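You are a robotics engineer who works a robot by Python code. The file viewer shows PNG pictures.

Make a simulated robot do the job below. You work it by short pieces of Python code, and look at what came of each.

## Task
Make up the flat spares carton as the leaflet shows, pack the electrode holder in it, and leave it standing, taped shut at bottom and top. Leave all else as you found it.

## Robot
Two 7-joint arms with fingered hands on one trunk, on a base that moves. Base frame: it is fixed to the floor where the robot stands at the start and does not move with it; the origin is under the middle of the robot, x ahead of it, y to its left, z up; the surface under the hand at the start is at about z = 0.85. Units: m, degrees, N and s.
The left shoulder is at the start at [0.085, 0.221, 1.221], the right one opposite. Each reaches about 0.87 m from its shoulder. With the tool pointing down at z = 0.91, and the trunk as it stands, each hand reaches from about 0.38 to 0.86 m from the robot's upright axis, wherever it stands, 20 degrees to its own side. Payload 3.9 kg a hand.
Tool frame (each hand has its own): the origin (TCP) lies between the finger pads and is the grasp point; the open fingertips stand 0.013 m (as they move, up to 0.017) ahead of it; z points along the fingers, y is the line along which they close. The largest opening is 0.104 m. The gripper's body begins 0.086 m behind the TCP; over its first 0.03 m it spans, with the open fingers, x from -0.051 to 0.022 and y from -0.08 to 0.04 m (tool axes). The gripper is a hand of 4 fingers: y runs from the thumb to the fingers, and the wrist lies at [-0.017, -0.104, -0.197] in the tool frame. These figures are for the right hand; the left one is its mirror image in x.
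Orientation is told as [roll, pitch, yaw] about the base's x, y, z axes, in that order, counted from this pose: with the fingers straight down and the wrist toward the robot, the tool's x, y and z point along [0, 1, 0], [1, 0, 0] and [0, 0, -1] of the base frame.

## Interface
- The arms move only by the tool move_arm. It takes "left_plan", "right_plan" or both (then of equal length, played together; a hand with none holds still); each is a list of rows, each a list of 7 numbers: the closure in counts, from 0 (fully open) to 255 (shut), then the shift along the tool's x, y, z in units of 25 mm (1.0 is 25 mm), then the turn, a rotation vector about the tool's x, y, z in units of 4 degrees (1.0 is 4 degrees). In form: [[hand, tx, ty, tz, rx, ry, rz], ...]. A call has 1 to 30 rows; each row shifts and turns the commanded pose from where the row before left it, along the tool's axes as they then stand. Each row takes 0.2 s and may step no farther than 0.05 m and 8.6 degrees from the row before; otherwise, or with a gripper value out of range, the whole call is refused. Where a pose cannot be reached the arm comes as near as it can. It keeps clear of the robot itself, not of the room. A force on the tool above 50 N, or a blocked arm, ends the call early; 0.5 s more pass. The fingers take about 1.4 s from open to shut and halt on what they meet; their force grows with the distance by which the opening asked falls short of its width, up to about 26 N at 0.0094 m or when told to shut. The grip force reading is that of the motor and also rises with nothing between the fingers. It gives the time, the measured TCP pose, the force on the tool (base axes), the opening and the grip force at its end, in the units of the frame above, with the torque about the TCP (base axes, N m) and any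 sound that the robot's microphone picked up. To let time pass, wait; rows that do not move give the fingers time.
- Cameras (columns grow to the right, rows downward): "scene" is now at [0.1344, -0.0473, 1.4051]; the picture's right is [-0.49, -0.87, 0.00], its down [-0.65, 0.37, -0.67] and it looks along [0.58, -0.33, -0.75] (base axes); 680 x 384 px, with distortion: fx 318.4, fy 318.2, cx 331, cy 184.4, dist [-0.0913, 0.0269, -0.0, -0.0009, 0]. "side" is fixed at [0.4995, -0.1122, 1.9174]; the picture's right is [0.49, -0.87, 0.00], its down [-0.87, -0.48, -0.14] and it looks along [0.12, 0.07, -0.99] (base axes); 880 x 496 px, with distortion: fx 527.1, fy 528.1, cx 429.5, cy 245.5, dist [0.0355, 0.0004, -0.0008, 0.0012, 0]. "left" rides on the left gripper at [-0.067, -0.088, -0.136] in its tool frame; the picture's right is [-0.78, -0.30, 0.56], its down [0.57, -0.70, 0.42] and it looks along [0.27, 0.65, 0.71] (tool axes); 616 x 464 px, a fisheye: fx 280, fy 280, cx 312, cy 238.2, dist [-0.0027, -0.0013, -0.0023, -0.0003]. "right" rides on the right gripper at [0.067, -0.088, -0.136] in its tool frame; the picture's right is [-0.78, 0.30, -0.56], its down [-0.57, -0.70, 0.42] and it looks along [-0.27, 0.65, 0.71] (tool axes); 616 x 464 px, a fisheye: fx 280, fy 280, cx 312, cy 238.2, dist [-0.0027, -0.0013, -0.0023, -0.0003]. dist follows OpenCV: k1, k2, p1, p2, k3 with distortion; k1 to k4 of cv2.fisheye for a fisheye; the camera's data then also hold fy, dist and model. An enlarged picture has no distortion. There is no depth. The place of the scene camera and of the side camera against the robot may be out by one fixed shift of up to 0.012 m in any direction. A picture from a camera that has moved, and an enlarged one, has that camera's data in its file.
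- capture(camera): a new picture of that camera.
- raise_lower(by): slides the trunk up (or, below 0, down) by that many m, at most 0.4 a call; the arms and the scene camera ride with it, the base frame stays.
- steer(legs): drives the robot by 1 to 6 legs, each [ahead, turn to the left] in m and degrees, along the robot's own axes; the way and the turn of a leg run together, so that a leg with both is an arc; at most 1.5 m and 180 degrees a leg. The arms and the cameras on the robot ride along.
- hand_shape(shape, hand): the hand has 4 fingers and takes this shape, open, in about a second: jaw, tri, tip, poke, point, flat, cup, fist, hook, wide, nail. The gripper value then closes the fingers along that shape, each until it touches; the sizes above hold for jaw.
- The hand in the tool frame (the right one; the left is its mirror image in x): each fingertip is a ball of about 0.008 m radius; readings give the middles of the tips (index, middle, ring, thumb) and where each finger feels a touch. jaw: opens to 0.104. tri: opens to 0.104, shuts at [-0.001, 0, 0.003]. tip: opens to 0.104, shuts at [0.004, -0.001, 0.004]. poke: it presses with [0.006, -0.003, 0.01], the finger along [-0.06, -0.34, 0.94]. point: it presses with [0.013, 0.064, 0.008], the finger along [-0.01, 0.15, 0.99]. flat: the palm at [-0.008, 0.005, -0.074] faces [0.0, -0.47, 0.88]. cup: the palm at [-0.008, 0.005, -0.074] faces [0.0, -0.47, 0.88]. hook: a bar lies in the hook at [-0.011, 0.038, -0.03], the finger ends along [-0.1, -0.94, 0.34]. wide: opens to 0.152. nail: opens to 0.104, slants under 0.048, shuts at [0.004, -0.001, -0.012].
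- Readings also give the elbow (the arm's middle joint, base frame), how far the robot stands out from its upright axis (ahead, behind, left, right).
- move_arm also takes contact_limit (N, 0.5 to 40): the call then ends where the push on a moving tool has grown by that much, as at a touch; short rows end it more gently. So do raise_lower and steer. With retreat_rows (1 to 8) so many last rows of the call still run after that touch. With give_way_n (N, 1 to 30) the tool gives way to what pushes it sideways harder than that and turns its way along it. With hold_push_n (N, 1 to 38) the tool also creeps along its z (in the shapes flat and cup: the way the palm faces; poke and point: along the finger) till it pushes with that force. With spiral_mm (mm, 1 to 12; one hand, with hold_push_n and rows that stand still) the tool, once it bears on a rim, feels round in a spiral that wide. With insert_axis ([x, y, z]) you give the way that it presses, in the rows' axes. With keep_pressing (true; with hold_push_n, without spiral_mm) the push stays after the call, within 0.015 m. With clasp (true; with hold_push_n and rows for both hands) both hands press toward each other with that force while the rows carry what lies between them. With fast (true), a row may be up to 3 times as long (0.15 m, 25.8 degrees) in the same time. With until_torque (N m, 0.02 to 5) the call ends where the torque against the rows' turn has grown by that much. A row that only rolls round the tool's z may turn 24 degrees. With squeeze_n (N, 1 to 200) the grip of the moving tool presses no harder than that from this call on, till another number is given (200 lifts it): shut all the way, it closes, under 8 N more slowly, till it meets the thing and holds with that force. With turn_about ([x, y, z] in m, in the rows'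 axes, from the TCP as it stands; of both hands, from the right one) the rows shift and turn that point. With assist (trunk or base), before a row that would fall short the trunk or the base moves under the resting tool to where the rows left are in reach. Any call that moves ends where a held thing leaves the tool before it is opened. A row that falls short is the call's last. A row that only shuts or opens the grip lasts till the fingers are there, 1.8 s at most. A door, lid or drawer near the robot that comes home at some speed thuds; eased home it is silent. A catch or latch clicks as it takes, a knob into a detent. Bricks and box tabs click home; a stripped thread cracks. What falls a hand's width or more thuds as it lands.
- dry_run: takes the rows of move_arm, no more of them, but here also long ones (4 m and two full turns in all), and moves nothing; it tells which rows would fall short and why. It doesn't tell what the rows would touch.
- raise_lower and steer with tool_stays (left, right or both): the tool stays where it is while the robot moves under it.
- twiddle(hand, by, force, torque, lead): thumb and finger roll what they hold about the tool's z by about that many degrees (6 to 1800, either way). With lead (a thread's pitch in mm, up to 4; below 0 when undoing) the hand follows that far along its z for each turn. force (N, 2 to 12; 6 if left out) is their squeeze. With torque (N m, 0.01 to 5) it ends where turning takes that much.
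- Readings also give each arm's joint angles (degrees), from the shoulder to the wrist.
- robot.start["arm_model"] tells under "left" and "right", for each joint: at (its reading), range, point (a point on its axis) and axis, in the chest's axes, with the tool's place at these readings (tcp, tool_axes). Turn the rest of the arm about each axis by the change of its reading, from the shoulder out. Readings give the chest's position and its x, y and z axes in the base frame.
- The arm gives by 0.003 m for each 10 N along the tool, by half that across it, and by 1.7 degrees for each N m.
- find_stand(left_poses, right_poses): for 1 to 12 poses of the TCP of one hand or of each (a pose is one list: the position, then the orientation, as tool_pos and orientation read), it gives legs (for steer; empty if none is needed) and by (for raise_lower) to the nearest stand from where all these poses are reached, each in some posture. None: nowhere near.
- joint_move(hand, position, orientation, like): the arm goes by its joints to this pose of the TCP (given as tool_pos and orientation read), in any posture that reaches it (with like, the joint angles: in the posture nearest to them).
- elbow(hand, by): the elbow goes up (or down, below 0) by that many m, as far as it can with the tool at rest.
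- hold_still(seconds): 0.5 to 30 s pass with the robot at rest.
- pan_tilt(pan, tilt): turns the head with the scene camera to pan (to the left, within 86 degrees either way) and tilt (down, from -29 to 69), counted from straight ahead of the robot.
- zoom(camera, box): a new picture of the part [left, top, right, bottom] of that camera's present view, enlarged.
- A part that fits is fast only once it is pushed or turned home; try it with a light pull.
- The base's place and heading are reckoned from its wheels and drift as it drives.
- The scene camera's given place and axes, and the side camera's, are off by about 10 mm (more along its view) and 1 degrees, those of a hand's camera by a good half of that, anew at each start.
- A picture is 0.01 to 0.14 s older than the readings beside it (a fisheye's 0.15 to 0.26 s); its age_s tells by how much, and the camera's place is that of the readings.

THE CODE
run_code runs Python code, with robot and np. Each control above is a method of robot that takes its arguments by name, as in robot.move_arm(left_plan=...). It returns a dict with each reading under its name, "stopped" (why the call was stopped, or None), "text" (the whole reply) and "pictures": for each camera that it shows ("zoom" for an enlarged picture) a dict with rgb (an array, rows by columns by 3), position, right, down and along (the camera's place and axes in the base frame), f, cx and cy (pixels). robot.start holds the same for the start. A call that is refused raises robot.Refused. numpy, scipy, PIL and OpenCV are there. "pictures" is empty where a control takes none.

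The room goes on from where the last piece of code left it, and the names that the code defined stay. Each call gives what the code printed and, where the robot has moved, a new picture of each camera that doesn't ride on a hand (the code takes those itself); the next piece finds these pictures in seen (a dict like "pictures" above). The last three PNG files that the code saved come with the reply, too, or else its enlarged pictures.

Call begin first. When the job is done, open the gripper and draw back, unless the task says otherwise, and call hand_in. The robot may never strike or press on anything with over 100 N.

Request:
begin()

```text
The code runs in /workdir/runs/start0.
time_s: 0.0
left_tool_pos: [0.6468, 0.4155, 1.0875]
left_orientation: [-0.1, 0.0, 0.0]
left_wrist_force: [0.0, -0.1, 0.5]
left_torque: [-0.02, 0.0, 0.01]
left_finger_gap: 0.1038
left_gripper_force: 0.0
left_shape: jaw
left_fingertips: [[-0.0117, 0.0593, 0.0032], [0.0111, 0.0601, 0.004], [0.0351, 0.0601, 0.0005], [-0.0002, -0.0597, 0.0009]]
left_joint angles: [46.0, 20.5, 23.1, 88.5, 12.7, -102.1, -10.7]
left_elbow: [0.312, 0.302, 1.0547]
right_tool_pos: [0.4596, -0.3963, 1.0327]
right_orientation: [0.0, 0.0, 0.2]
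right_wrist_force: [0.1, 0.3, -0.1]
right_torque: [0.02, 0.0, -0.01]
right_finger_gap: 0.1036
right_gripper_force: 0.0
right_shape: jaw
right_fingertips: [[0.0118, 0.0583, 0.0031], [-0.0115, 0.0602, 0.0044], [-0.035, 0.0585, 0.0001], [-0.0006, -0.0607, 0.0011]]
right_joint angles: [4.4, 146.5, -41.9, 128.4, 4.9, 5.5, 124.5]
right_elbow: [0.0824, -0.4017, 1.4455]
trunk travel left (down, up): [-0.668, 0.272]
robot x, y, heading: [0.0017, 0.0028, -0.2]
stands out: [0.723, 0.235, 0.471, 0.5]
chest position: [-0.0001, -0.0003, 1.2149]
chest axes: [[1.0, 0.0, -0.0002], [0.0, 1.0, 0.0], [0.0002, 0.0, 1.0]]
head pan, tilt: [-29.3, 48.3]
at 0 s; pictures: scene, side
```

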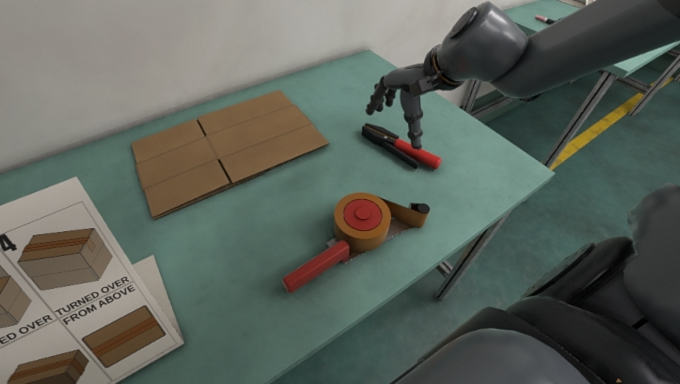

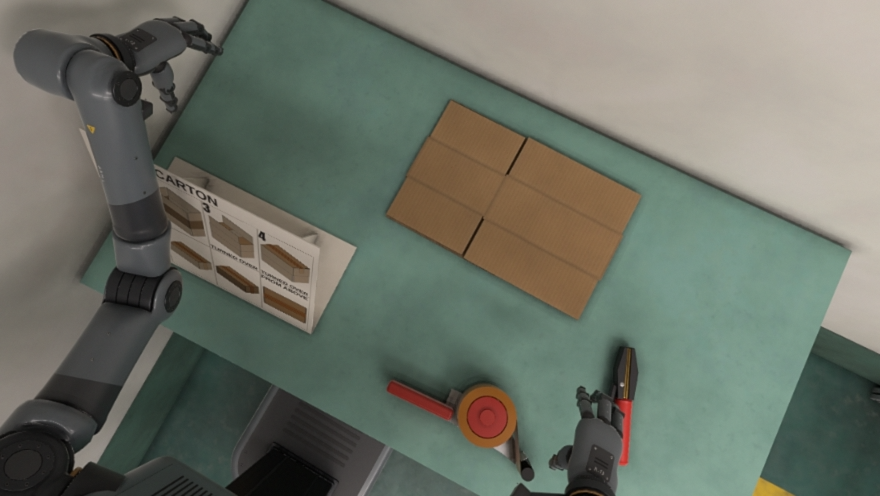

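```python
print(robot.start.keys())
print(robot.start["arm_model"])
r=robot.pan_tilt(pan=30,tilt=45)
print(r['text'])
```

```text
dict_keys(['stopped', 'text', 'time_s', 'left_tool_pos', 'left_orientation', 'left_wrist_force', 'left_torque', 'left_finger_gap', 'left_gripper_force', 'left_shape', 'left_fingertips', 'left_joint angles', 'left_elbow', 'right_tool_pos', 'right_orientation', 'right_wrist_force', 'right_torque', 'right_finger_gap', 'right_gripper_force', 'right_shape', 'right_fingertips', 'right_joint angles', 'right_elbow', 'trunk travel left (down, up)', 'robot x, y, heading', 'stands out', 'chest position', 'chest axes', 'head pan, tilt', 'pictures', 'arm_model'])
{'left': {'at': [46.01, 20.47, 23.15, 88.46, 12.75, -102.07, -10.71], 'range': [[-66.0, 170.0], [-23.0, 147.0], [-147.0, 147.0], [2.0, 144.0], [-164.0, 164.0], [-115.0, 115.0], [-172.0, 172.0]], 'point': [[0.0698, 0.1536, 0.0001], [0.0846, 0.2212, 0.0061], [0.1469, 0.2437, -0.0499], [0.3108, 0.3015, -0.1578], [0.4017, 0.3289, -0.0964], [0.5412, 0.4315, 0.0695], [0.5743, 0.4315, 0.0256]], 'axis': [[0.0001, -0.9553, -0.2955], [0.6945, -0.2126, 0.6874], [-0.7183, -0.2596, 0.6454], [0.3109, -0.9498, -0.036], [-0.6414, -0.1817, -0.7454], [0.1485, -0.9826, 0.1118], [-0.602, -0.0001, 0.7985]], 'slides': [False, False, False, False, False, False, False], 'tcp': [0.6457, 0.4148, -0.127], 'tool_axes': [[-0.0001, 1.0, 0.0001], [1.0, 0.0001, 0.0002], [0.0002, 0.0001, -1.0]]}, 'right': {'at': [4.37, 146.46, -41.93, 128.45, 4.91, 5.47, 124.51], 'range': [[-66.0, 170.0], [-23.0, 147.0], [-147.0, 147.0], [2.0, 144.0], [-164.0, 164.0], [-115.0, 115.0], [-172.0, 172.0]], 'point': [[0.0698, -0.1535, 0.0001], [0.0714, -0.223, 0.0001], [0.0672, -0.271, 0.0723], [0.0807, -0.399, 0.2313], [0.164, -0.4305, 0.1617], [0.3533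, -0.4139, 0.0155], [0.3864, -0.414, -0.0285]], 'axis': [[-0.0001, -0.9553, 0.2955], [-0.9971, -0.0225, -0.0729], [-0.0483, -0.5531, 0.8317], [0.6224, 0.6346, 0.4582], [0.6419, -0.0789, -0.7627], [0.6585, 0.5664, 0.4956], [0.6015, -0.0004, -0.7988]], 'slides': [False, False, False, False, False, False, False], 'tcp': [0.4577, -0.3972, -0.1811], 'tool_axes': [[0.0003, 1.0, -0.0002], [1.0, -0.0003, -0.0003], [-0.0003, -0.0002, -1.0]]}}
time_s: 1.7
left_tool_pos: [0.6468, 0.4155, 1.0875]
left_orientation: [-0.1, 0.0, 0.0]
left_wrist_force: [-0.5, -0.7, 0.2]
left_torque: [0.04, 0.01, -0.02]
left_finger_gap: 0.1038
left_gripper_force: 0.1
left_shape: jaw
left_fingertips: [[-0.0117, 0.0593, 0.0032], [0.0111, 0.0601, 0.004], [0.0351, 0.0601, 0.0005], [-0.0002, -0.0597, 0.0009]]
left_joint angles: [46.0, 20.5, 23.1, 88.5, 12.7, -102.1, -10.7]
left_elbow: [0.312, 0.302, 1.0547]
right_tool_pos: [0.4596, -0.3963, 1.0327]
right_orientation: [0.0, 0.0, 0.2]
right_wrist_force: [-0.3, 0.4, -0.9]
right_torque: [0.01, -0.01, -0.01]
right_finger_gap: 0.1036
right_gripper_force: 0.1
right_shape: jaw
right_fingertips: [[0.0118, 0.0583, 0.0031], [-0.0115, 0.0602, 0.0044], [-0.035, 0.0585, 0.0001], [-0.0006, -0.0607, 0.0011]]
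right_joint angles: [4.4, 146.5, -41.9, 128.4, 4.9, 5.5, 124.5]
right_elbow: [0.0824, -0.4017, 1.4455]
trunk travel left (down, up): [-0.668, 0.272]
robot x, y, heading: [0.0017, 0.0028, -0.2]
stands out: [0.723, 0.235, 0.471, 0.5]
chest position: [-0.0001, -0.0004, 1.2149]
chest axes: [[1.0, 0.0, -0.0002], [0.0, 1.0, 0.0], [0.0002, 0.0, 1.0]]
head pan, tilt: [30.0, 45.0]
at 2 s; pictures: scene, side
```

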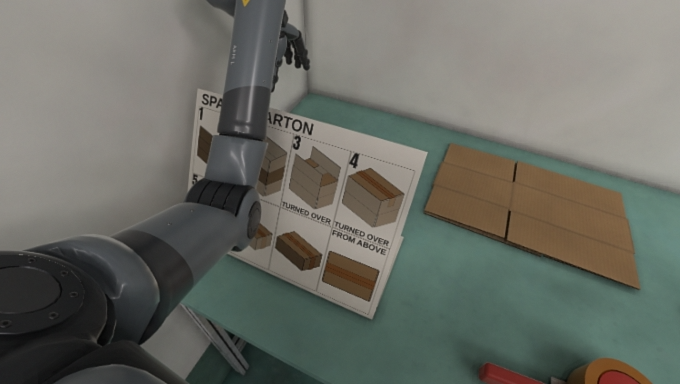

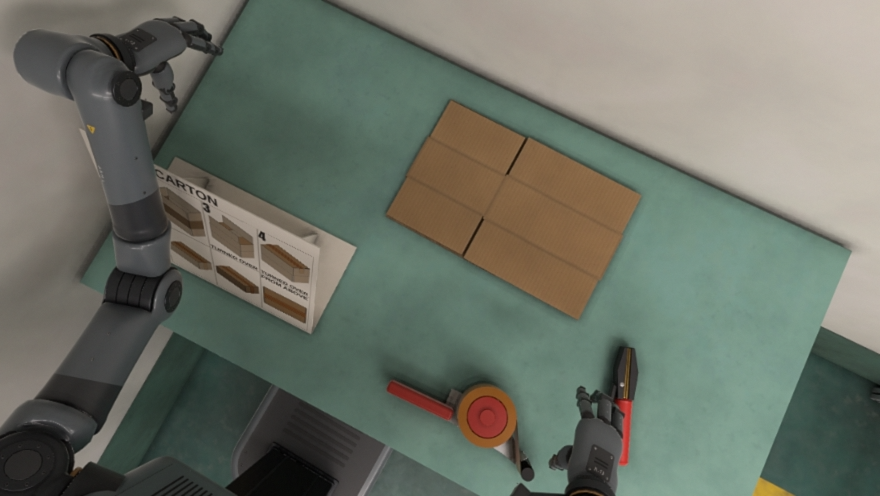

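```python
lib = r'''
import numpy as np, cv2
from scipy.spatial.transform import Rotation as Rot, Slerp
from PIL import Image
np.set_printoptions(precision=4, suppress=True, linewidth=150)
R0=np.array([[0,1,0],[1,0,0],[0,0,-1.]]).T
def o2R(o): return Rot.from_euler('xyz',o,degrees=True).as_matrix()@R0
def R2o(R): return Rot.from_matrix(R@R0.T).as_euler('xyz',degrees=True)
def Rax(ax,deg):
    ax=np.array(ax,float); return Rot.from_rotvec(ax/np.linalg.norm(ax)*np.radians(deg)).as_matrix()
def Rx(d): return Rax([1,0,0],d)
def Ry(d): return Rax([0,1,0],d)
def Rz(d): return Rax([0,0,1],d)
def A(*a): return np.array(a,float)
def unit(v): v=np.array(v,float); return v/np.linalg.norm(v)
def Rzy(z,y):
    z=unit(z); y=np.array(y,float); y=unit(y-z*(y@z)); return np.array([np.cross(y,z),y,z]).T
def save(p,name,scale=1):
    im=Image.fromarray(p['rgb'] if isinstance(p,dict) else p)
    if scale!=1: im=im.resize((int(im.width*scale),int(im.height*scale)),Image.LANCZOS)
    im.save(name)
'''
exec(lib)
r=robot.elbow(hand='left',by=0.3)
print(r['text'])
p=seen['scene']; print({k:v for k,v in p.items() if k!='rgb'})
```

```text
time_s: 4.3
left_tool_pos: [0.6454, 0.4149, 1.0886]
left_orientation: [-0.1, -0.1, 0.0]
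left_wrist_force: [0.4, -0.6, -0.7]
left_torque: [0.01, 0.01, 0.01]
left_finger_gap: 0.1036
left_gripper_force: 0.0
left_shape: jaw
left_fingertips: [[-0.0117, 0.0593, 0.0032], [0.0111, 0.0601, 0.004], [0.0351, 0.0601, 0.0005], [-0.0002, -0.0597, 0.0009]]
left_joint angles: [115.3, 5.3, 124.4, 75.6, -79.8, -64.3, -61.7]
left_elbow: [0.355, 0.1482, 1.3365]
left hand out of reach, approached as far as the arm can: row 1
right_tool_pos: [0.4596, -0.3965, 1.0326]
right_orientation: [0.0, 0.0, 0.2]
right_wrist_force: [0.9, 0.3, -0.1]
right_torque: [0.0, -0.02, 0.0]
right_finger_gap: 0.1036
right_gripper_force: 0.0
right_shape: jaw
right_fingertips: [[0.0118, 0.0583, 0.0031], [-0.0115, 0.0602, 0.0044], [-0.0347, 0.0595, 0.0007], [-0.0006, -0.0607, 0.0011]]
right_joint angles: [4.2, 146.2, -41.8, 128.4, 4.7, 5.3, 124.6]
right_elbow: [0.0811, -0.3993, 1.4467]
trunk travel left (down, up): [-0.668, 0.272]
robot x, y, heading: [0.0017, 0.0028, -0.2]
stands out: [0.723, 0.235, 0.477, 0.501]
chest position: [-0.0001, 0.0, 1.2166]
chest axes: [[1.0, 0.0, 0.0001], [0.0, 1.0, 0.0001], [-0.0001, -0.0001, 1.0]]
head pan, tilt: [30.0, 45.0]
{'position': array([0.1373, 0.0502, 1.4108]), 'right': array([ 0.4994, -0.8664, -0.0001]), 'down': array([-0.6126, -0.3531, -0.7071]), 'along': array([ 0.6126,  0.3532, -0.7071]), 'f': 318.4, 'cx': 331.0, 'cy': 184.4, 'fy': 318.2, 'dist': array([-0.0913,  0.0269, -0.    , -0.0009,  0.    ]), 'model': 'radial', 'age_s': 0.031}
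at 4 s; pictures: scene, side
```

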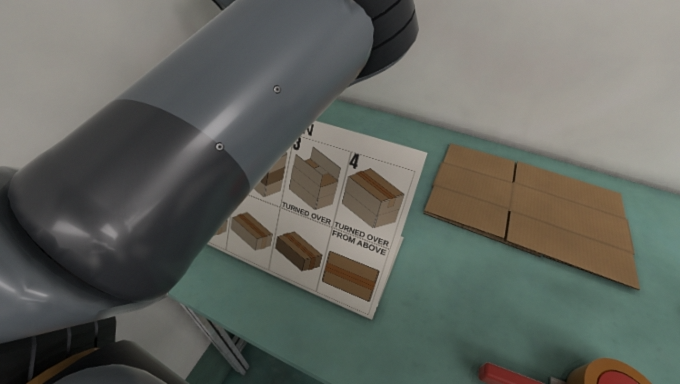

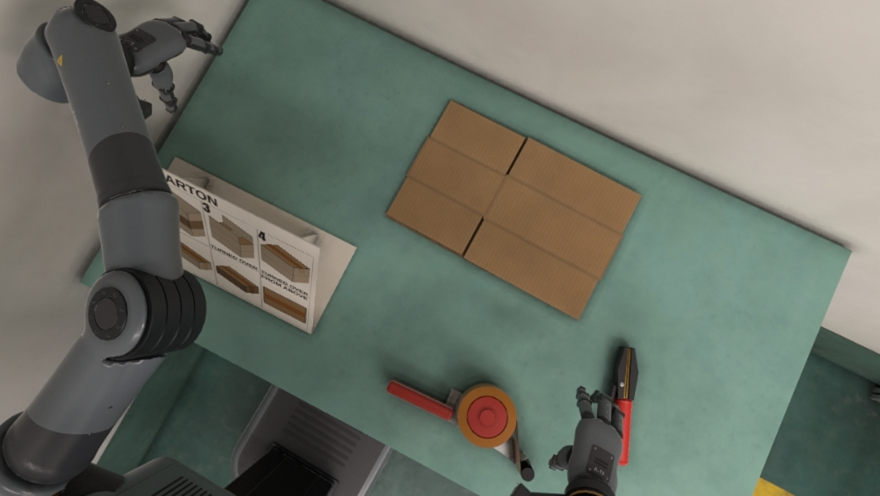

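```python
lib2 = r'''
def camR(p): return np.array([p['right'],p['down'],p['along']]).T
def Kof(p): return np.array([[p['f'],0,p['cx']],[0,p.get('fy',p['f']),p['cy']],[0,0,1.]])
def ray(p,uv):
    uv=np.array(uv,float).reshape(-1,1,2); K=Kof(p); m=p.get('model')
    if m is None or p.get('dist') is None: n=cv2.undistortPoints(uv,K,None)
    elif 'fish' in m: n=cv2.fisheye.undistortPoints(uv,K,np.array(p['dist'][:4],float))
    else: n=cv2.undistortPoints(uv,K,np.array(p['dist'],float))
    n=n.reshape(-1,2); d=np.c_[n,np.ones(len(n))]@camR(p).T
    return d/np.linalg.norm(d,axis=1,keepdims=True)
def onz(p,uv,z):
    d=ray(p,uv); o=np.array(p['position']); t=(z-o[2])/d[:,2]; P=o+d*t[:,None]
    return P[0] if len(P)==1 else P
def onplane(p,uv,p0,n):
    d=ray(p,uv); o=np.array(p['position']); n=np.array(n,float); t=((np.array(p0)-o)@n)/(d@n); P=o+d*t[:,None]
    return P[0] if len(P)==1 else P
def proj(p,P):
    P=np.array(P,float).reshape(-1,3); c=(P-np.array(p['position']))@camR(p); K=Kof(p); m=p.get('model')
    if m is not None and 'fish' in m:
        r=np.hypot(c[:,0],c[:,1]); th=np.arctan2(r,c[:,2]); k=p['dist']
        td=th*(1+k[0]*th**2+k[1]*th**4+k[2]*th**6+k[3]*th**8); s=td/np.maximum(r,1e-9)
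        uv=np.c_[K[0,0]*c[:,0]*s+K[0,2],K[1,1]*c[:,1]*s+K[1,2]]
    else:
        uv=cv2.projectPoints(c,np.zeros(3),np.zeros(3),K,None if p.get('dist') is None else np.array(p['dist'],float))[0].reshape(-1,2)
    return uv[0] if len(uv)==1 else uv
def tri(*obs):
    M=np.zeros((3,3)); b=np.zeros(3); L=[]
    for p,uv in obs:
        d=ray(p,uv)[0]; o=np.array(p['position']); Q=np.eye(3)-np.outer(d,d); M+=Q; b+=Q@o; L.append((Q,o))
    P=np.linalg.solve(M,b); return P,[round(float(np.linalg.norm(Q@(P-o))),4) for Q,o in L]
def cap(c):
    r=robot.capture(camera=c); return r['pictures'][c]
def zoom(c,box):
    r=robot.zoom(camera=c,box=[int(b) for b in box]); return r['pictures']['zoom']
AM=robot.start['arm_model']
def fk(hand,q,chest=(0,0,1.2149),CR=np.eye(3)):
    m=AM[hand]; R=np.eye(3); t=np.zeros(3); pts=[]
    for i in range(7):
        pt=np.array(m['point'][i]); ax=np.array(m['axis'][i]); pts.append(R@pt+t)
        Ri=Rax(ax,q[i]-m['at'][i]); ti=pt-Ri@pt
        t=R@ti+t; R=R@Ri
    tcp=R@np.array(m['tcp'])+t; Rt=R@np.array(m['tool_axes']).T
    return CR@tcp+np.array(chest),CR@Rt,np.array(pts)@CR.T+np.array(chest)
'''
exec(lib2)
S=seen['side']; C0=robot.start['pictures']['scene']; C1=seen['scene']
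print('table',onz(S,[(82,281),(850,250),(248,0),(760,480),(330,0)],0.85))
print('carton',onz(S,[(451,100),(641,194),(579,320),(387,214)],0.855))
for a,b,c in [((451,100),(131,143),(450,143)),((641,194),(281,90),(621,192)),((579,320),(329,143),(640,289)),((387,214),(152,218),(424,212))]:
    print(tri((S,a),(C0,b),(C1,c)))
print('gun',onz(S,[(390,386),(452,413),(487,416),(527,473)],0.88))
print('holder',onz(S,[(627,347),(624,464)],0.865))
print('leaflet', tri((S,(320,248)),(C1,(427,151))), tri((S,(311,333)),(C1,(373,319))), tri((S,(356,247)),(C0,(154,255))))
print(fk('left',r['left_joint angles'])[0],fk('right',r['right_joint angles'])[0])
```

```text
table [[ 0.2296  0.533   0.85  ]
 [ 1.0285 -0.7772  0.85  ]
 [ 0.9063  0.5626  0.85  ]
 [ 0.5421 -0.8014  0.85  ]
 [ 0.9933  0.4089  0.85  ]]
carton [[ 0.9216  0.0705  0.855 ]
 [ 0.9324 -0.3671  0.855 ]
 [ 0.643  -0.3723  0.855 ]
 [ 0.6439  0.0677  0.855 ]]
(array([0.9147, 0.095 , 0.8762]), [0.0277, 0.0123, 0.0181])
(array([ 0.927 , -0.3333,  0.888 ]), [0.027, 0.0106, 0.0193])
(array([ 0.6483, -0.3429,  0.8851]), [0.0237, 0.012, 0.0156])
(array([0.6425, 0.0856, 0.8692]), [0.02, 0.0108, 0.0131])
gun [[ 0.3528 -0.1072  0.88  ]
 [ 0.3669 -0.2345  0.88  ]
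 [ 0.3944 -0.295   0.88  ]
 [ 0.341  -0.4075  0.88  ]]
holder [[ 0.6404 -0.4742  0.865 ]
 [ 0.4427 -0.563   0.865 ]]
leaflet (array([0.5128, 0.0969, 1.1226]), [0.0112, 0.0112]) (array([0.3634, 0.0885, 0.8567]), [0.0082, 0.0082]) (array([0.5518, 0.094 , 0.8777]), [0.0092, 0.0092])
[0.6451 0.4151 1.0869] [ 0.458  -0.3967  1.0326]
at 4 s; pictures: none, as the robot has not moved
```

```python
lib3 = r'''
from scipy.optimize import least_squares
def ik(hand,pos,R,q0,chest=(0,0,1.2149),CR=np.eye(3),elb=None,w=0.002,marg=3):
    rg=np.array(AM[hand]['range']); lo=rg[:,0]+marg; hi=rg[:,1]-marg
    q0=np.clip(np.array(q0,float),lo+.1,hi-.1)
    def f(q):
        t,Rt,pts=fk(hand,q,chest,CR)
        e=[(t-pos)*10,Rot.from_matrix(Rt@R.T).as_rotvec()*2,(q-q0)*w*0.02]
        if elb is not None: e.append((pts[3]-np.array(elb))*0.15)
        return np.concatenate(e)
    s=least_squares(f,q0,bounds=(lo,hi),max_nfev=60,x_scale=30)
    t,Rt,pts=fk(hand,s.x,chest,CR)
    return s.x,np.linalg.norm(t-pos),np.degrees(Rot.from_matrix(Rt@R.T).magnitude()),pts
ST={}
def upd(r):
    for k,v in r.items():
        if k not in('pictures','arm_model'): ST[k]=v
    return r
def pose(h): return np.array(ST[h+'_tool_pos'],float),o2R(ST[h+'_orientation'])
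def brief(r=None,hands=('left','right')):
    r=r or ST
    s='t=%.1f stopped=%s'%(r['time_s'],r.get('stopped'))
    for h in hands:
        s+='\n %s p=%s o=%s F=%s T=%s gap=%s gf=%s q=%s elb=%s'%(h,r[h+'_tool_pos'],r[h+'_orientation'],r[h+'_wrist_force'],r[h+'_torque'],r[h+'_finger_gap'],r[h+'_gripper_force'],r[h+'_joint angles'],r[h+'_elbow'])
    known=('time_s','trunk travel','robot x','stands out','chest','head pan','at ')
    kk=('tool_pos','orientation','wrist_force','torque','finger_gap','gripper_force','shape','fingertips','joint angles','elbow')
    for l in r['text'].split('\n'):
        if l.startswith(known): continue
        if any(l.startswith(h+'_'+k+':') for h in('left','right') for k in kk): continue
        s+='\n  | '+l
    print(s)
'''
exec(lib3); upd(r)
import time
for tgt,o in [([0.45,0.42,1.35],[0,-30,0]),([0.45,0.42,1.3],[0,0,0]),([0.4,0.42,1.45],[0,-60,0])]:
  for q0,e in [([4.4,120,42,128,-5,5,-124],[0.05,0.5,1.4]),([0,40,0,100,0,-60,0],[0.0,0.42,1.0]),([20,80,40,100,0,-30,-60],[0.15,0.5,1.25])]:
    q,ep,eo,pts=ik('left',A(*tgt),o2R(o),q0,elb=e)
    print(tgt,o,q.round(0),round(ep,3),round(eo,1),pts[3],pts[5])
r=robot.pan_tilt(pan=80,tilt=30); save(r['pictures']['scene'],'a.png')
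r=robot.pan_tilt(pan=-80,tilt=35); save(r['pictures']['scene'],'b.png')
r=robot.pan_tilt(pan=0,tilt=40)
```

```text
[0.45, 0.42, 1.35] [0, -30, 0] [ -24.   85.   72.  107.  -90.   71. -169.] 0.003 1.9 [0.0359 0.512  1.2234] [0.261  0.4288 1.4675]
[0.45, 0.42, 1.35] [0, -30, 0] [  7.  74.  51. 129.  76. -88.  26.] 0.0 0.0 [0.1069 0.506  1.1584] [0.2612 0.4368 1.4679]
[0.45, 0.42, 1.35] [0, -30, 0] [  5.  74.  52. 129.  76. -87.  26.] 0.0 0.0 [0.1019 0.5071 1.1613] [0.2613 0.4367 1.468 ]
[0.45, 0.42, 1.3] [0, 0, 0] [  15.   93.   32.   93.  -90.   99. -169.] 0.006 3.0 [0.1136 0.5083 1.2544] [0.343  0.4269 1.4951]
[0.45, 0.42, 1.3] [0, 0, 0] [  28.   79.   28.  115.   84. -112.   27.] 0.0 0.0 [0.162  0.5006 1.2019] [0.3455 0.4368 1.4964]
[0.45, 0.42, 1.3] [0, 0, 0] [  20.   86.   31.  114.   90. -105.   28.] 0.0 0.0 [0.1309 0.5081 1.2257] [0.3456 0.4367 1.4965]
[0.4, 0.42, 1.45] [0, -60, 0] [ -31.   73.   87.  116.  -90.   50. -169.] 0.002 1.6 [-0.0108  0.502   1.1816] [0.1779 0.4294 1.4578]
[0.4, 0.42, 1.45] [0, -60, 0] [ -7.  68.  71. 137.  71. -64.  28.] 0.0 0.0 [0.058  0.5015 1.1324] [0.1776 0.4367 1.4577]
[0.4, 0.42, 1.45] [0, -60, 0] [ 11.  63.  62. 137.  67. -75.  25.] 0.0 0.0 [0.1209 0.4914 1.1143] [0.1776 0.4367 1.4579]
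Traceback (most recent call last):
  File "code4", line 40, in <module>
    r=robot.pan_tilt(pan=80,tilt=30); save(r['pictures']['scene'],'a.png')
                                           ~~~~~~~~~~~~~^^^^^^^^^
KeyError: 'scene'
at 6 s; pictures: scene, side
```

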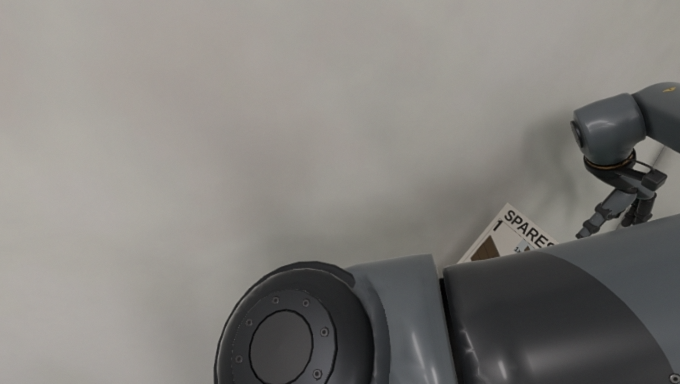

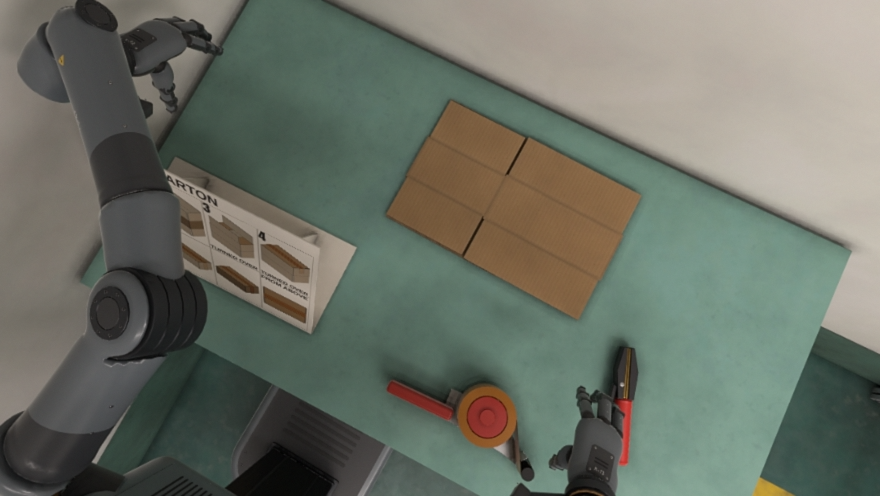

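```python
lib4 = r'''
G={'left':0,'right':0}
def interp(p0,R0_,wps,step=0.03,rstep=7):
    out=[]; p=np.array(p0,float); R=R0_
    for w in wps:
        p1=np.array(w[0],float); R1=R if (len(w)<2 or w[1] is None) else w[1]
        rv=Rot.from_matrix(R1@R.T).as_rotvec()
        n=max(1,int(np.ceil(np.linalg.norm(p1-p)/step-1e-6)),int(np.ceil(np.degrees(np.linalg.norm(rv))/rstep-1e-6)))
        for i in range(1,n+1):
            out.append((p+(p1-p)*i/n,Rot.from_rotvec(rv*i/n).as_matrix()@R))
        p,R=p1,R1
    return out
def torows(p,R,poses,g):
    rows=[]
    for i,(p1,R1) in enumerate(poses):
        d=R.T@(p1-p)/0.025; rv=np.degrees(Rot.from_matrix(R.T@R1).as_rotvec())/4
        gi=g[i] if hasattr(g,'__len__') else g
        rows.append([float(gi)]+[float(x) for x in d]+[float(x) for x in rv]); p,R=p1,R1
    return rows
def bad(r): return r.get('stopped') is not None or 'out of reach' in r['text'] or 'fall' in r['text'] or 'fell' in r['text']
def play(L=None,Rr=None,gl=None,gr=None,quiet=False,**kw):
    # L, Rr: lists of poses (equal length or padded)
    n=max(len(L or []),len(Rr or [])); plans={}
    for h,P,g in(('left',L,gl),('right',Rr,gr)):
        if P is None: continue
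        P=list(P)+[P[-1]]*(n-len(P))
        if g is None: g=G[h]
        plans[h+'_plan']=torows(*pose(h),P,g); G[h]=g[-1] if hasattr(g,'__len__') else g
    for i in range(0,n,30):
        r=upd(robot.move_arm(**{k:v[i:i+30] for k,v in plans.items()},**kw))
        if bad(r): break
    if not quiet or bad(r): brief(r,[k[:-5] for k in plans])
    return r
def go(h,*wps,g=None,step=0.03,rstep=7,hold=0,**kw):
    P=interp(*pose(h),wps,step,rstep); P=P+[P[-1]]*hold
    return play(L=P,gl=g,**kw) if h=='left' else play(Rr=P,gr=g,**kw)
def go2(wl,wr,gl=None,gr=None,step=0.03,rstep=7,hold=0,**kw):
    pl,Rl=pose('left'); pr,Rr_=pose('right'); L=[];Q=[]
    for a,b in zip(wl,wr):
        a=(np.array(a[0],float),Rl if len(a)<2 or a[1] is None else a[1]); b=(np.array(b[0],float),Rr_ if len(b)<2 or b[1] is None else b[1])
        n=max(len(interp(pl,Rl,[a],step,rstep)),len(interp(pr,Rr_,[b],step,rstep)))
        for (p,R,w,o) in((pl,Rl,a,L),(pr,Rr_,b,Q)):
            rv=Rot.from_matrix(w[1]@R.T).as_rotvec()
            for i in range(1,n+1): o.append((p+(w[0]-p)*i/n,Rot.from_rotvec(rv*i/n).as_matrix()@R))
        pl,Rl=a; pr,Rr_=b
    return play(L+[L[-1]]*hold,Q+[Q[-1]]*hold,gl,gr,**kw)
def rel(h,d,**kw):
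    p,R=pose(h); return go(h,(p+np.array(d,float),R),**kw)
def grip(h,g,n=1,**kw):
    G[h]=g; r=upd(robot.move_arm(**{h+'_plan':[[float(g),0,0,0,0,0,0]]*n},**kw)); brief(r,[h]); return r
def dry(h,*wps,start=None):
    p,R=pose(h); P=interp(p,R,wps,0.06,15)
    if len(P)>30: P=interp(p,R,wps,0.15,30)
    r=robot.dry_run(**{h+'_plan':torows(p,R,P,G[h])}); print(len(P),'rows:',r['text']); return r
def look(pan,tilt): return upd(robot.pan_tilt(pan=pan,tilt=tilt))
'''
exec(lib4)
look(30,40)
r=go('left',(A(0.62,0.33,1.42),o2R([0,-40,0])))
save(cap('left'),'a.png')
```

```text
t=12.7 stopped=None
 left p=[0.6197, 0.3303, 1.4195] o=[0.0, -39.9, 0.1] F=[-0.1, 0.6, 0.5] T=[0.01, 0.0, -0.03] gap=0.1036 gf=0.1 q=[69.3, 22.4, 20.0, 105.2, 11.3, -100.4, -0.6] elb=[0.3674, 0.2754, 1.1647]
  | left joints allow a turn about the tool's z of: [130.0, -160.0]
at 13 s; pictures: scene, side, a.png
```

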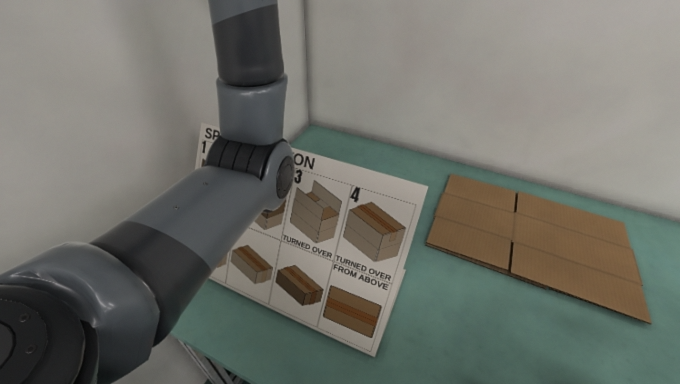

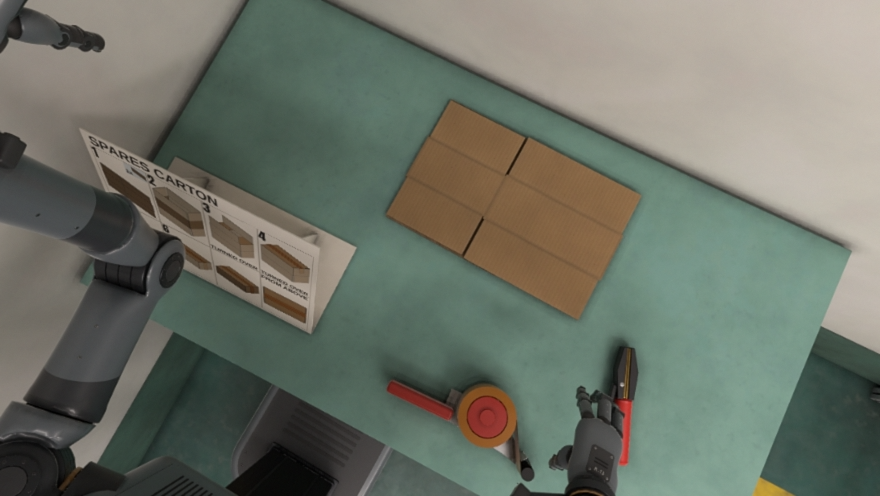

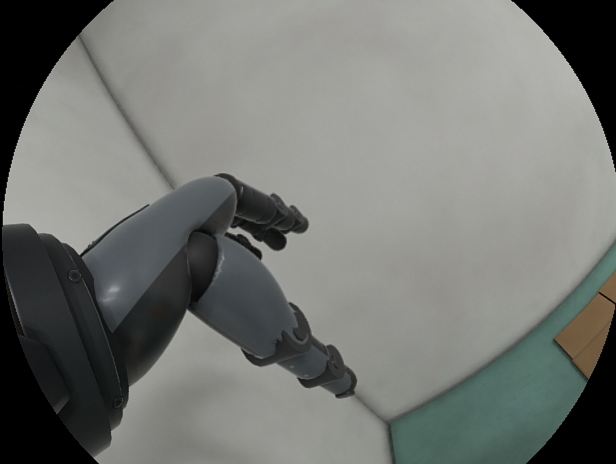

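```python
for tgt,o in [([0.42,0.36,1.42],[0,-75,0]),([0.4,0.36,1.35],[0,-90,0]),([0.36,0.36,1.45],[0,-100,0])]:
    q,ep,eo,pts=ik('left',A(*tgt),o2R(o),ST['left_joint angles'],elb=[0.1,0.35,0.9])
    print(tgt,o,q.round(0),round(ep,3),round(eo,1),pts[3],pts[5])
r=go('left',(A(0.46,0.36,1.38),o2R([0,-80,0])))
```

```text
[0.42, 0.36, 1.42] [0, -75, 0] [ 163.   -5.  105.  141.  -43.  -94. -103.] 0.0 0.1 [0.1628 0.0545 1.4822] [0.2033 0.3773 1.3704]
[0.4, 0.36, 1.35] [0, -90, 0] [ 167.   27.  117.  141.  -42. -112. -135.] 0.023 5.1 [0.1506 0.2046 1.5341] [0.2146 0.4058 1.2625]
[0.36, 0.36, 1.45] [0, -100, 0] [ 167.    9.  103.  141.  -33. -112. -110.] 0.028 6.5 [0.1463 0.1162 1.5189] [0.1884 0.411  1.3453]
t=16.0 stopped=stopped in row 6 (left hand): the arm was blocked; the commanded pose is now the measured one
 left p=[0.4871, 0.3628, 1.3901] o=[-3.4, -73.6, 4.4] F=[-0.4, 0.4, -0.4] T=[-0.01, 0.05, -0.01] gap=0.1037 gf=0.0 q=[-2.8, 55.6, 33.5, 143.8, 19.6, -42.9, 46.9] elb=[0.0829, 0.4729, 1.0667]
  | left joints allow a turn about the tool's z of: [30.0, -100.0]
  | the left forearm leant on something, up to 87 N
  | stops so far: 1
  | stopped in row 6 (left hand): the arm was blocked; the commanded pose is now the measured one
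at 16 s; pictures: scene, side
```

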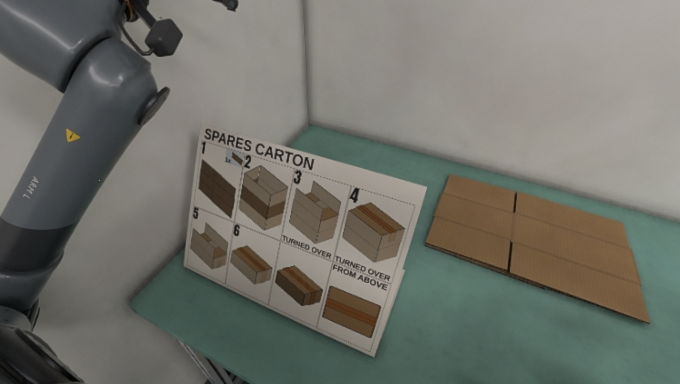

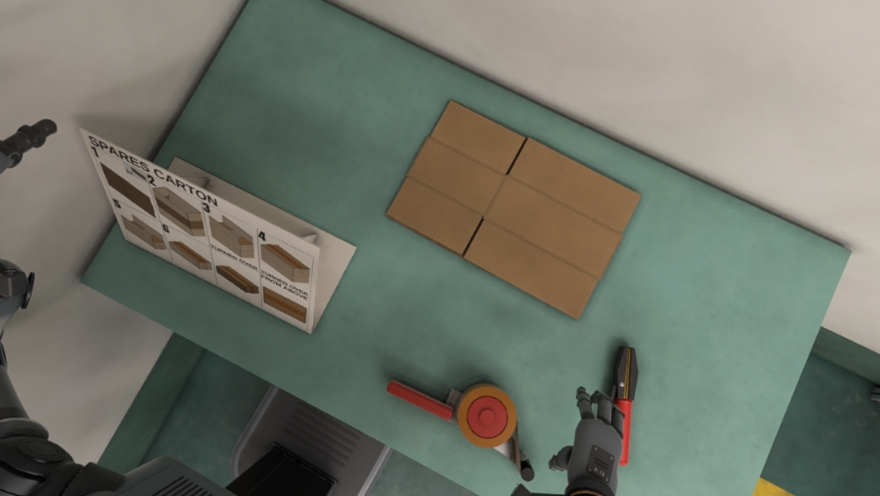

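```python
save(zoom('scene',[180,115,440,365]),'a.png')
save(zoom('scene',[190,135,310,240]),'b.png')
save(zoom('scene',[280,165,420,290]),'c.png')
print(ST['stands out'])
```

```text
[0.536, 0.235, 0.55, 0.501]
at 16 s; pictures: a.png, b.png, c.png
```

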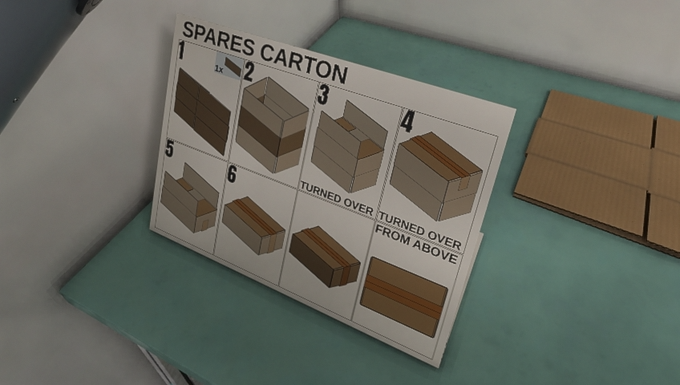

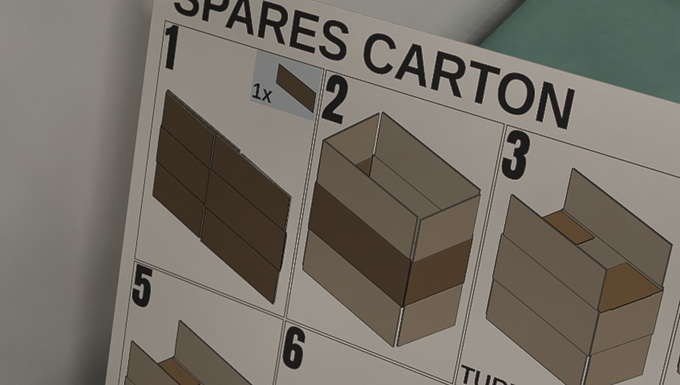

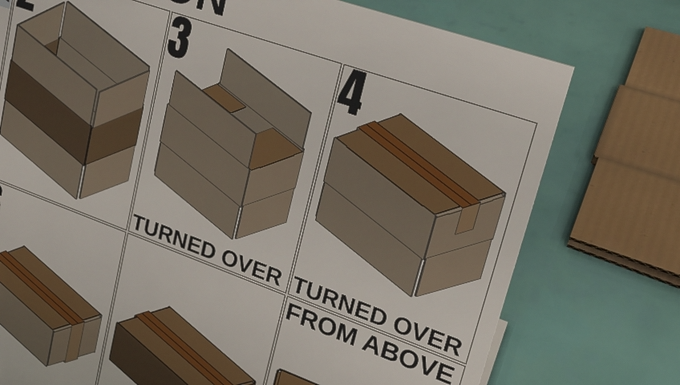

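```python
save(zoom('scene',[180,205,290,305]),'a.png')
save(zoom('scene',[270,250,395,355]),'b.png')
save(zoom('scene',[215,140,255,175]),'c.png')
```

```text
at 16 s; pictures: a.png, b.png, c.png
```

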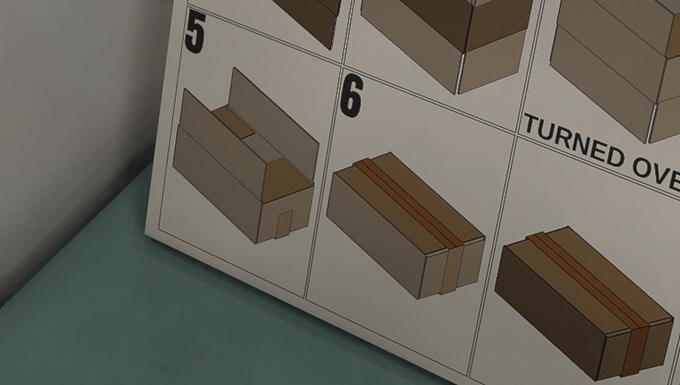

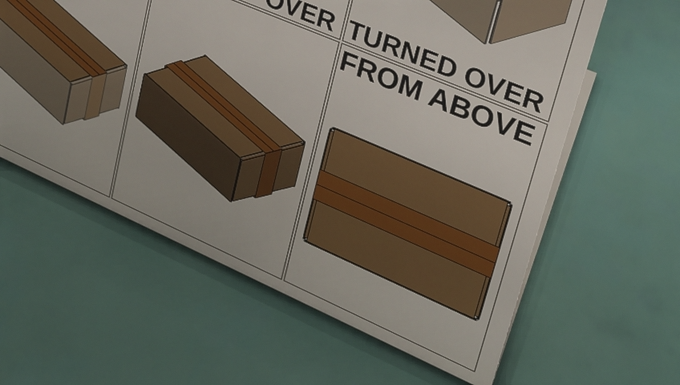

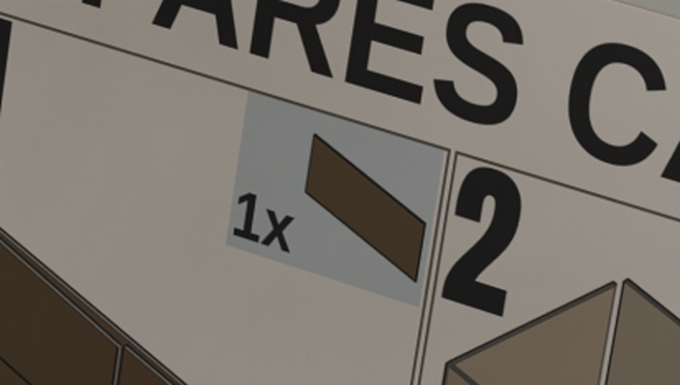

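```python
look(-35,52)
save(zoom('side',[370,360,570,496]),'a.png')
save(zoom('side',[350,80,680,340]),'b.png')
C=cap('scene')
u=proj(C,[0.37,-0.26,0.88]); print(u)
save(zoom('scene',[u[0]-100,u[1]-60,u[0]+100,u[1]+60]),'c.png')
```

```text
[345.5744 219.6062]
at 18 s; pictures: scene, side, a.png, b.png, c.png
```

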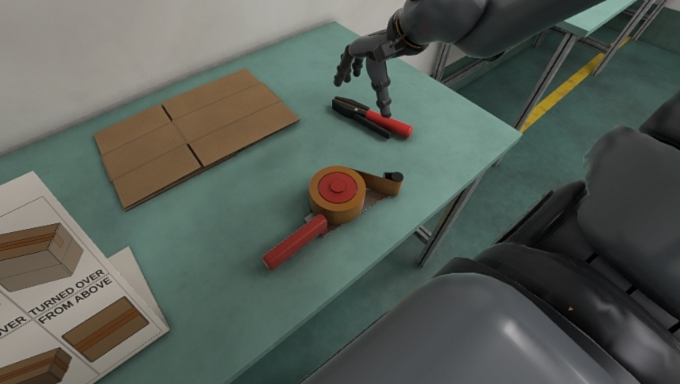

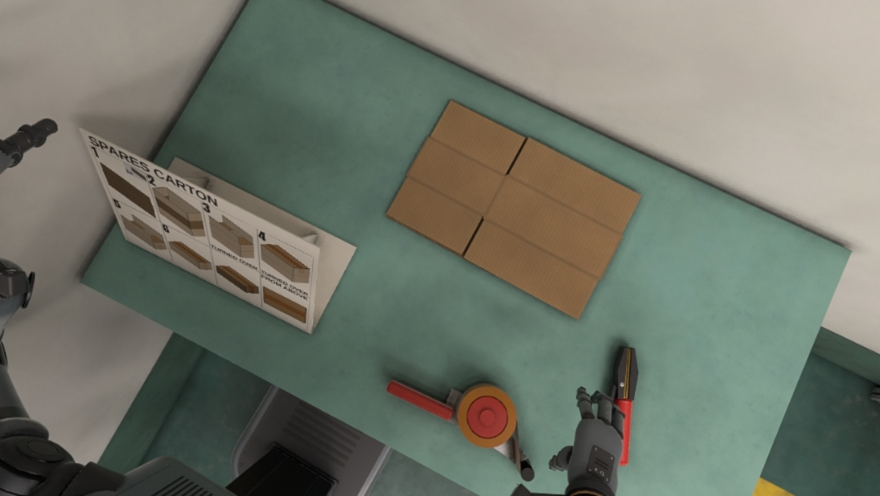

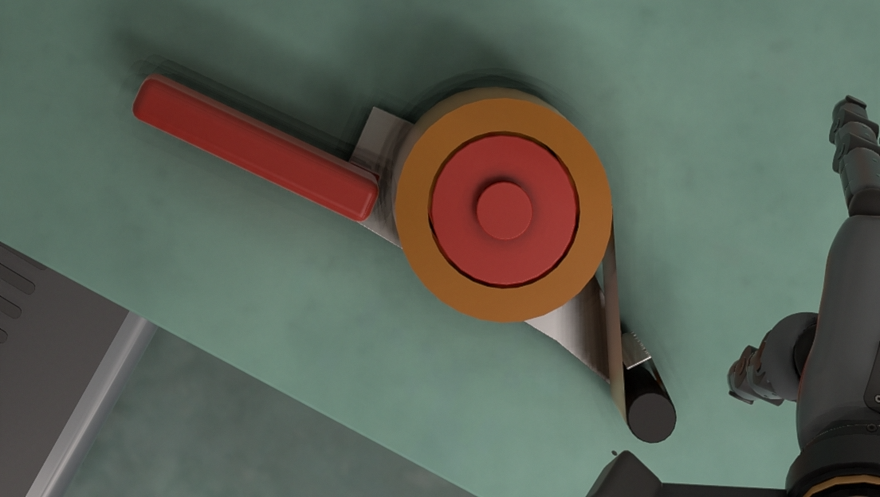

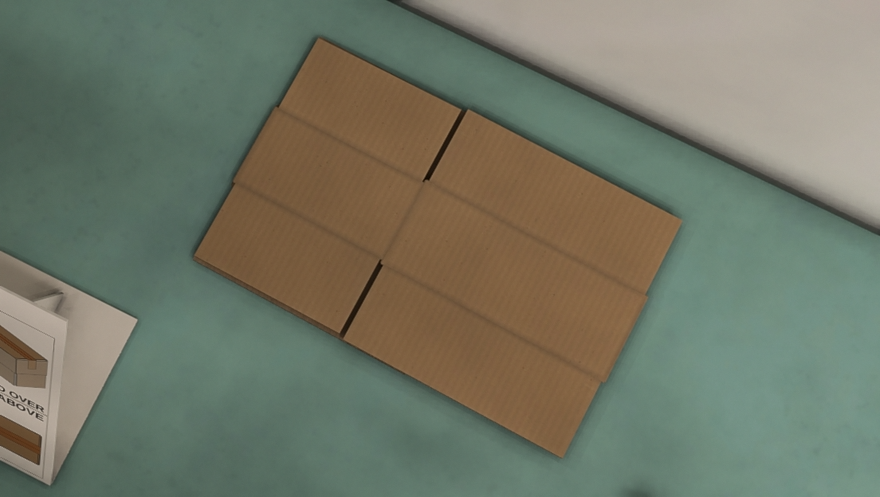

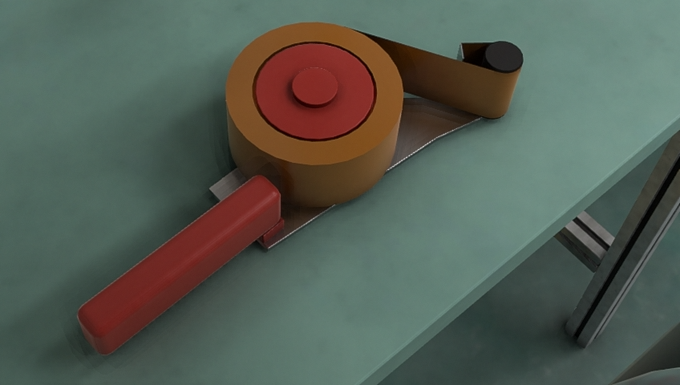

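```python
p,R=pose('left')
for i in range(4):
    p=p+A(0.02,-0.02,0.005); R=Ry(4)@R
    r=go('left',(p,R),contact_limit=10)
    print(ST['stands out'])
    if bad(r) or ST['stands out'][2]>0.553: break
```

```text
t=19.8 stopped=stopped in row 1 (left hand): the arm was blocked (forearm on something outside); the commanded pose is now the measured one
 left p=[0.496, 0.3543, 1.3914] o=[-4.3, -71.9, 5.2] F=[-0.7, 0.4, 0.6] T=[0.01, -0.01, -0.02] gap=0.1037 gf=0.1 q=[3.5, 54.1, 30.2, 143.3, 21.3, -48.3, 43.3] elb=[0.1128, 0.4653, 1.0636]
  | left joints allow a turn about the tool's z of: [40.0, -110.0]
  | the left forearm leant on something, up to 35 N
  | stops so far: 2
  | stopped in row 1 (left hand): the arm was blocked (forearm on something outside); the commanded pose is now the measured one
[0.535, 0.235, 0.544, 0.502]
at 20 s; pictures: scene, side
```

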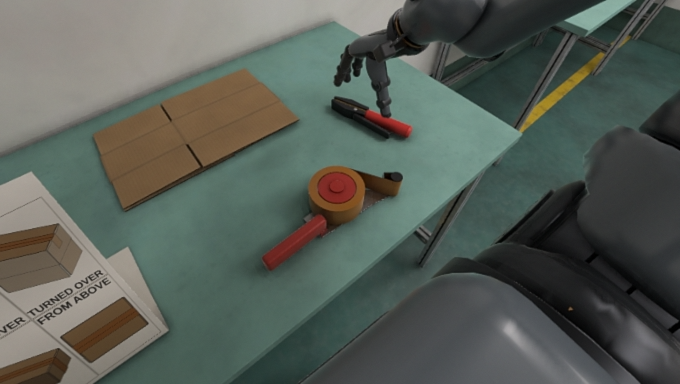

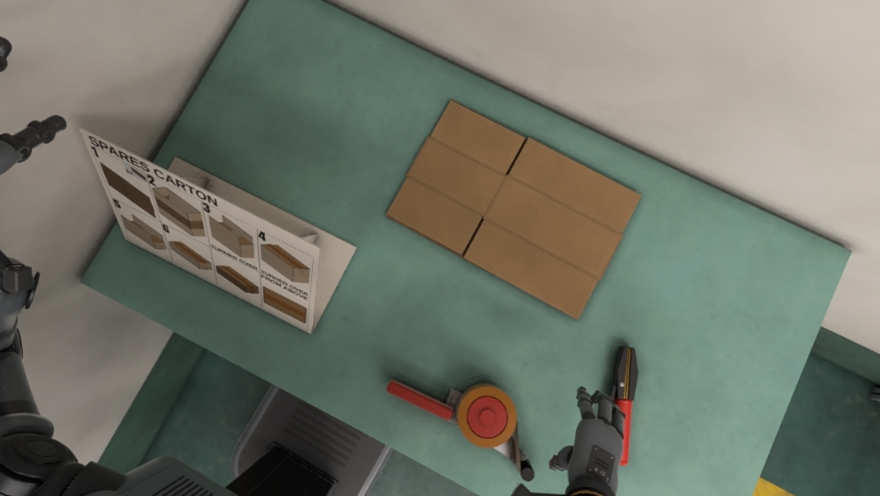

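```python
r=upd(robot.elbow(hand='left',by=-0.03)); brief(r,['left']); print(ST['stands out'])
```

```text
t=20.7 stopped=None
 left p=[0.4963, 0.3558, 1.3901] o=[-4.6, -71.7, 5.7] F=[0.4, 0.3, -0.6] T=[0.0, -0.01, -0.01] gap=0.1037 gf=0.1 q=[7.9, 49.6, 28.9, 143.8, 22.6, -51.7, 37.5] elb=[0.131, 0.4509, 1.0434]
  | stops so far: 2
[0.535, 0.235, 0.531, 0.5]
at 21 s; pictures: scene, side
```

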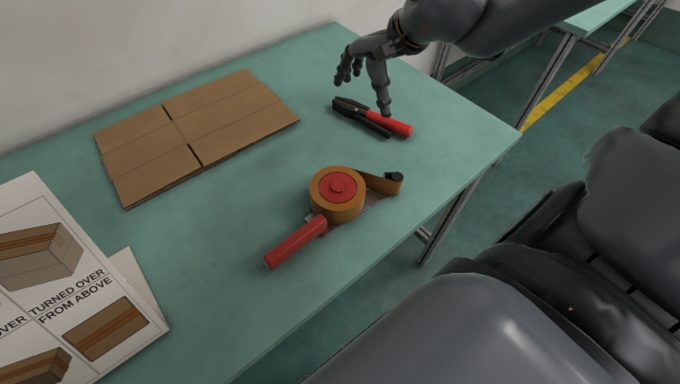

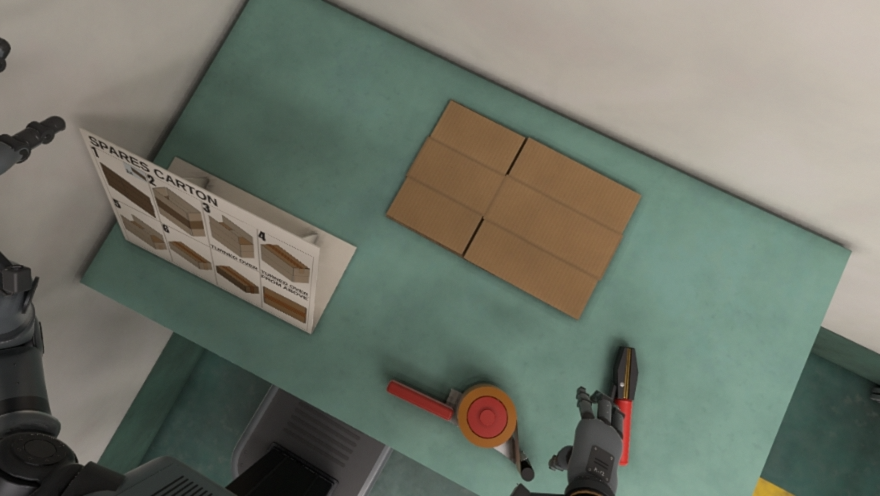

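```python
p,R=pose('left')
P=interp(p,R,[(A(0.60,0.22,1.43),o2R([0,-55,0]))],0.03,5)
for w in P:
    r=go('left',w,quiet=True)
    print(ST['stands out'],ST['left_elbow'])
    if bad(r) or ST['stands out'][2]>0.54: break
look(-85,45); save(cap('scene'),'a.png')
look(-60,68); save(cap('scene'),'b.png')
look(0,68)
```

```text
[0.55, 0.235, 0.54, 0.5] [0.1585, 0.458, 1.0675]
[0.568, 0.235, 0.549, 0.5] [0.1745, 0.4694, 1.1011]
at 28 s; pictures: scene, side, a.png, b.png
```

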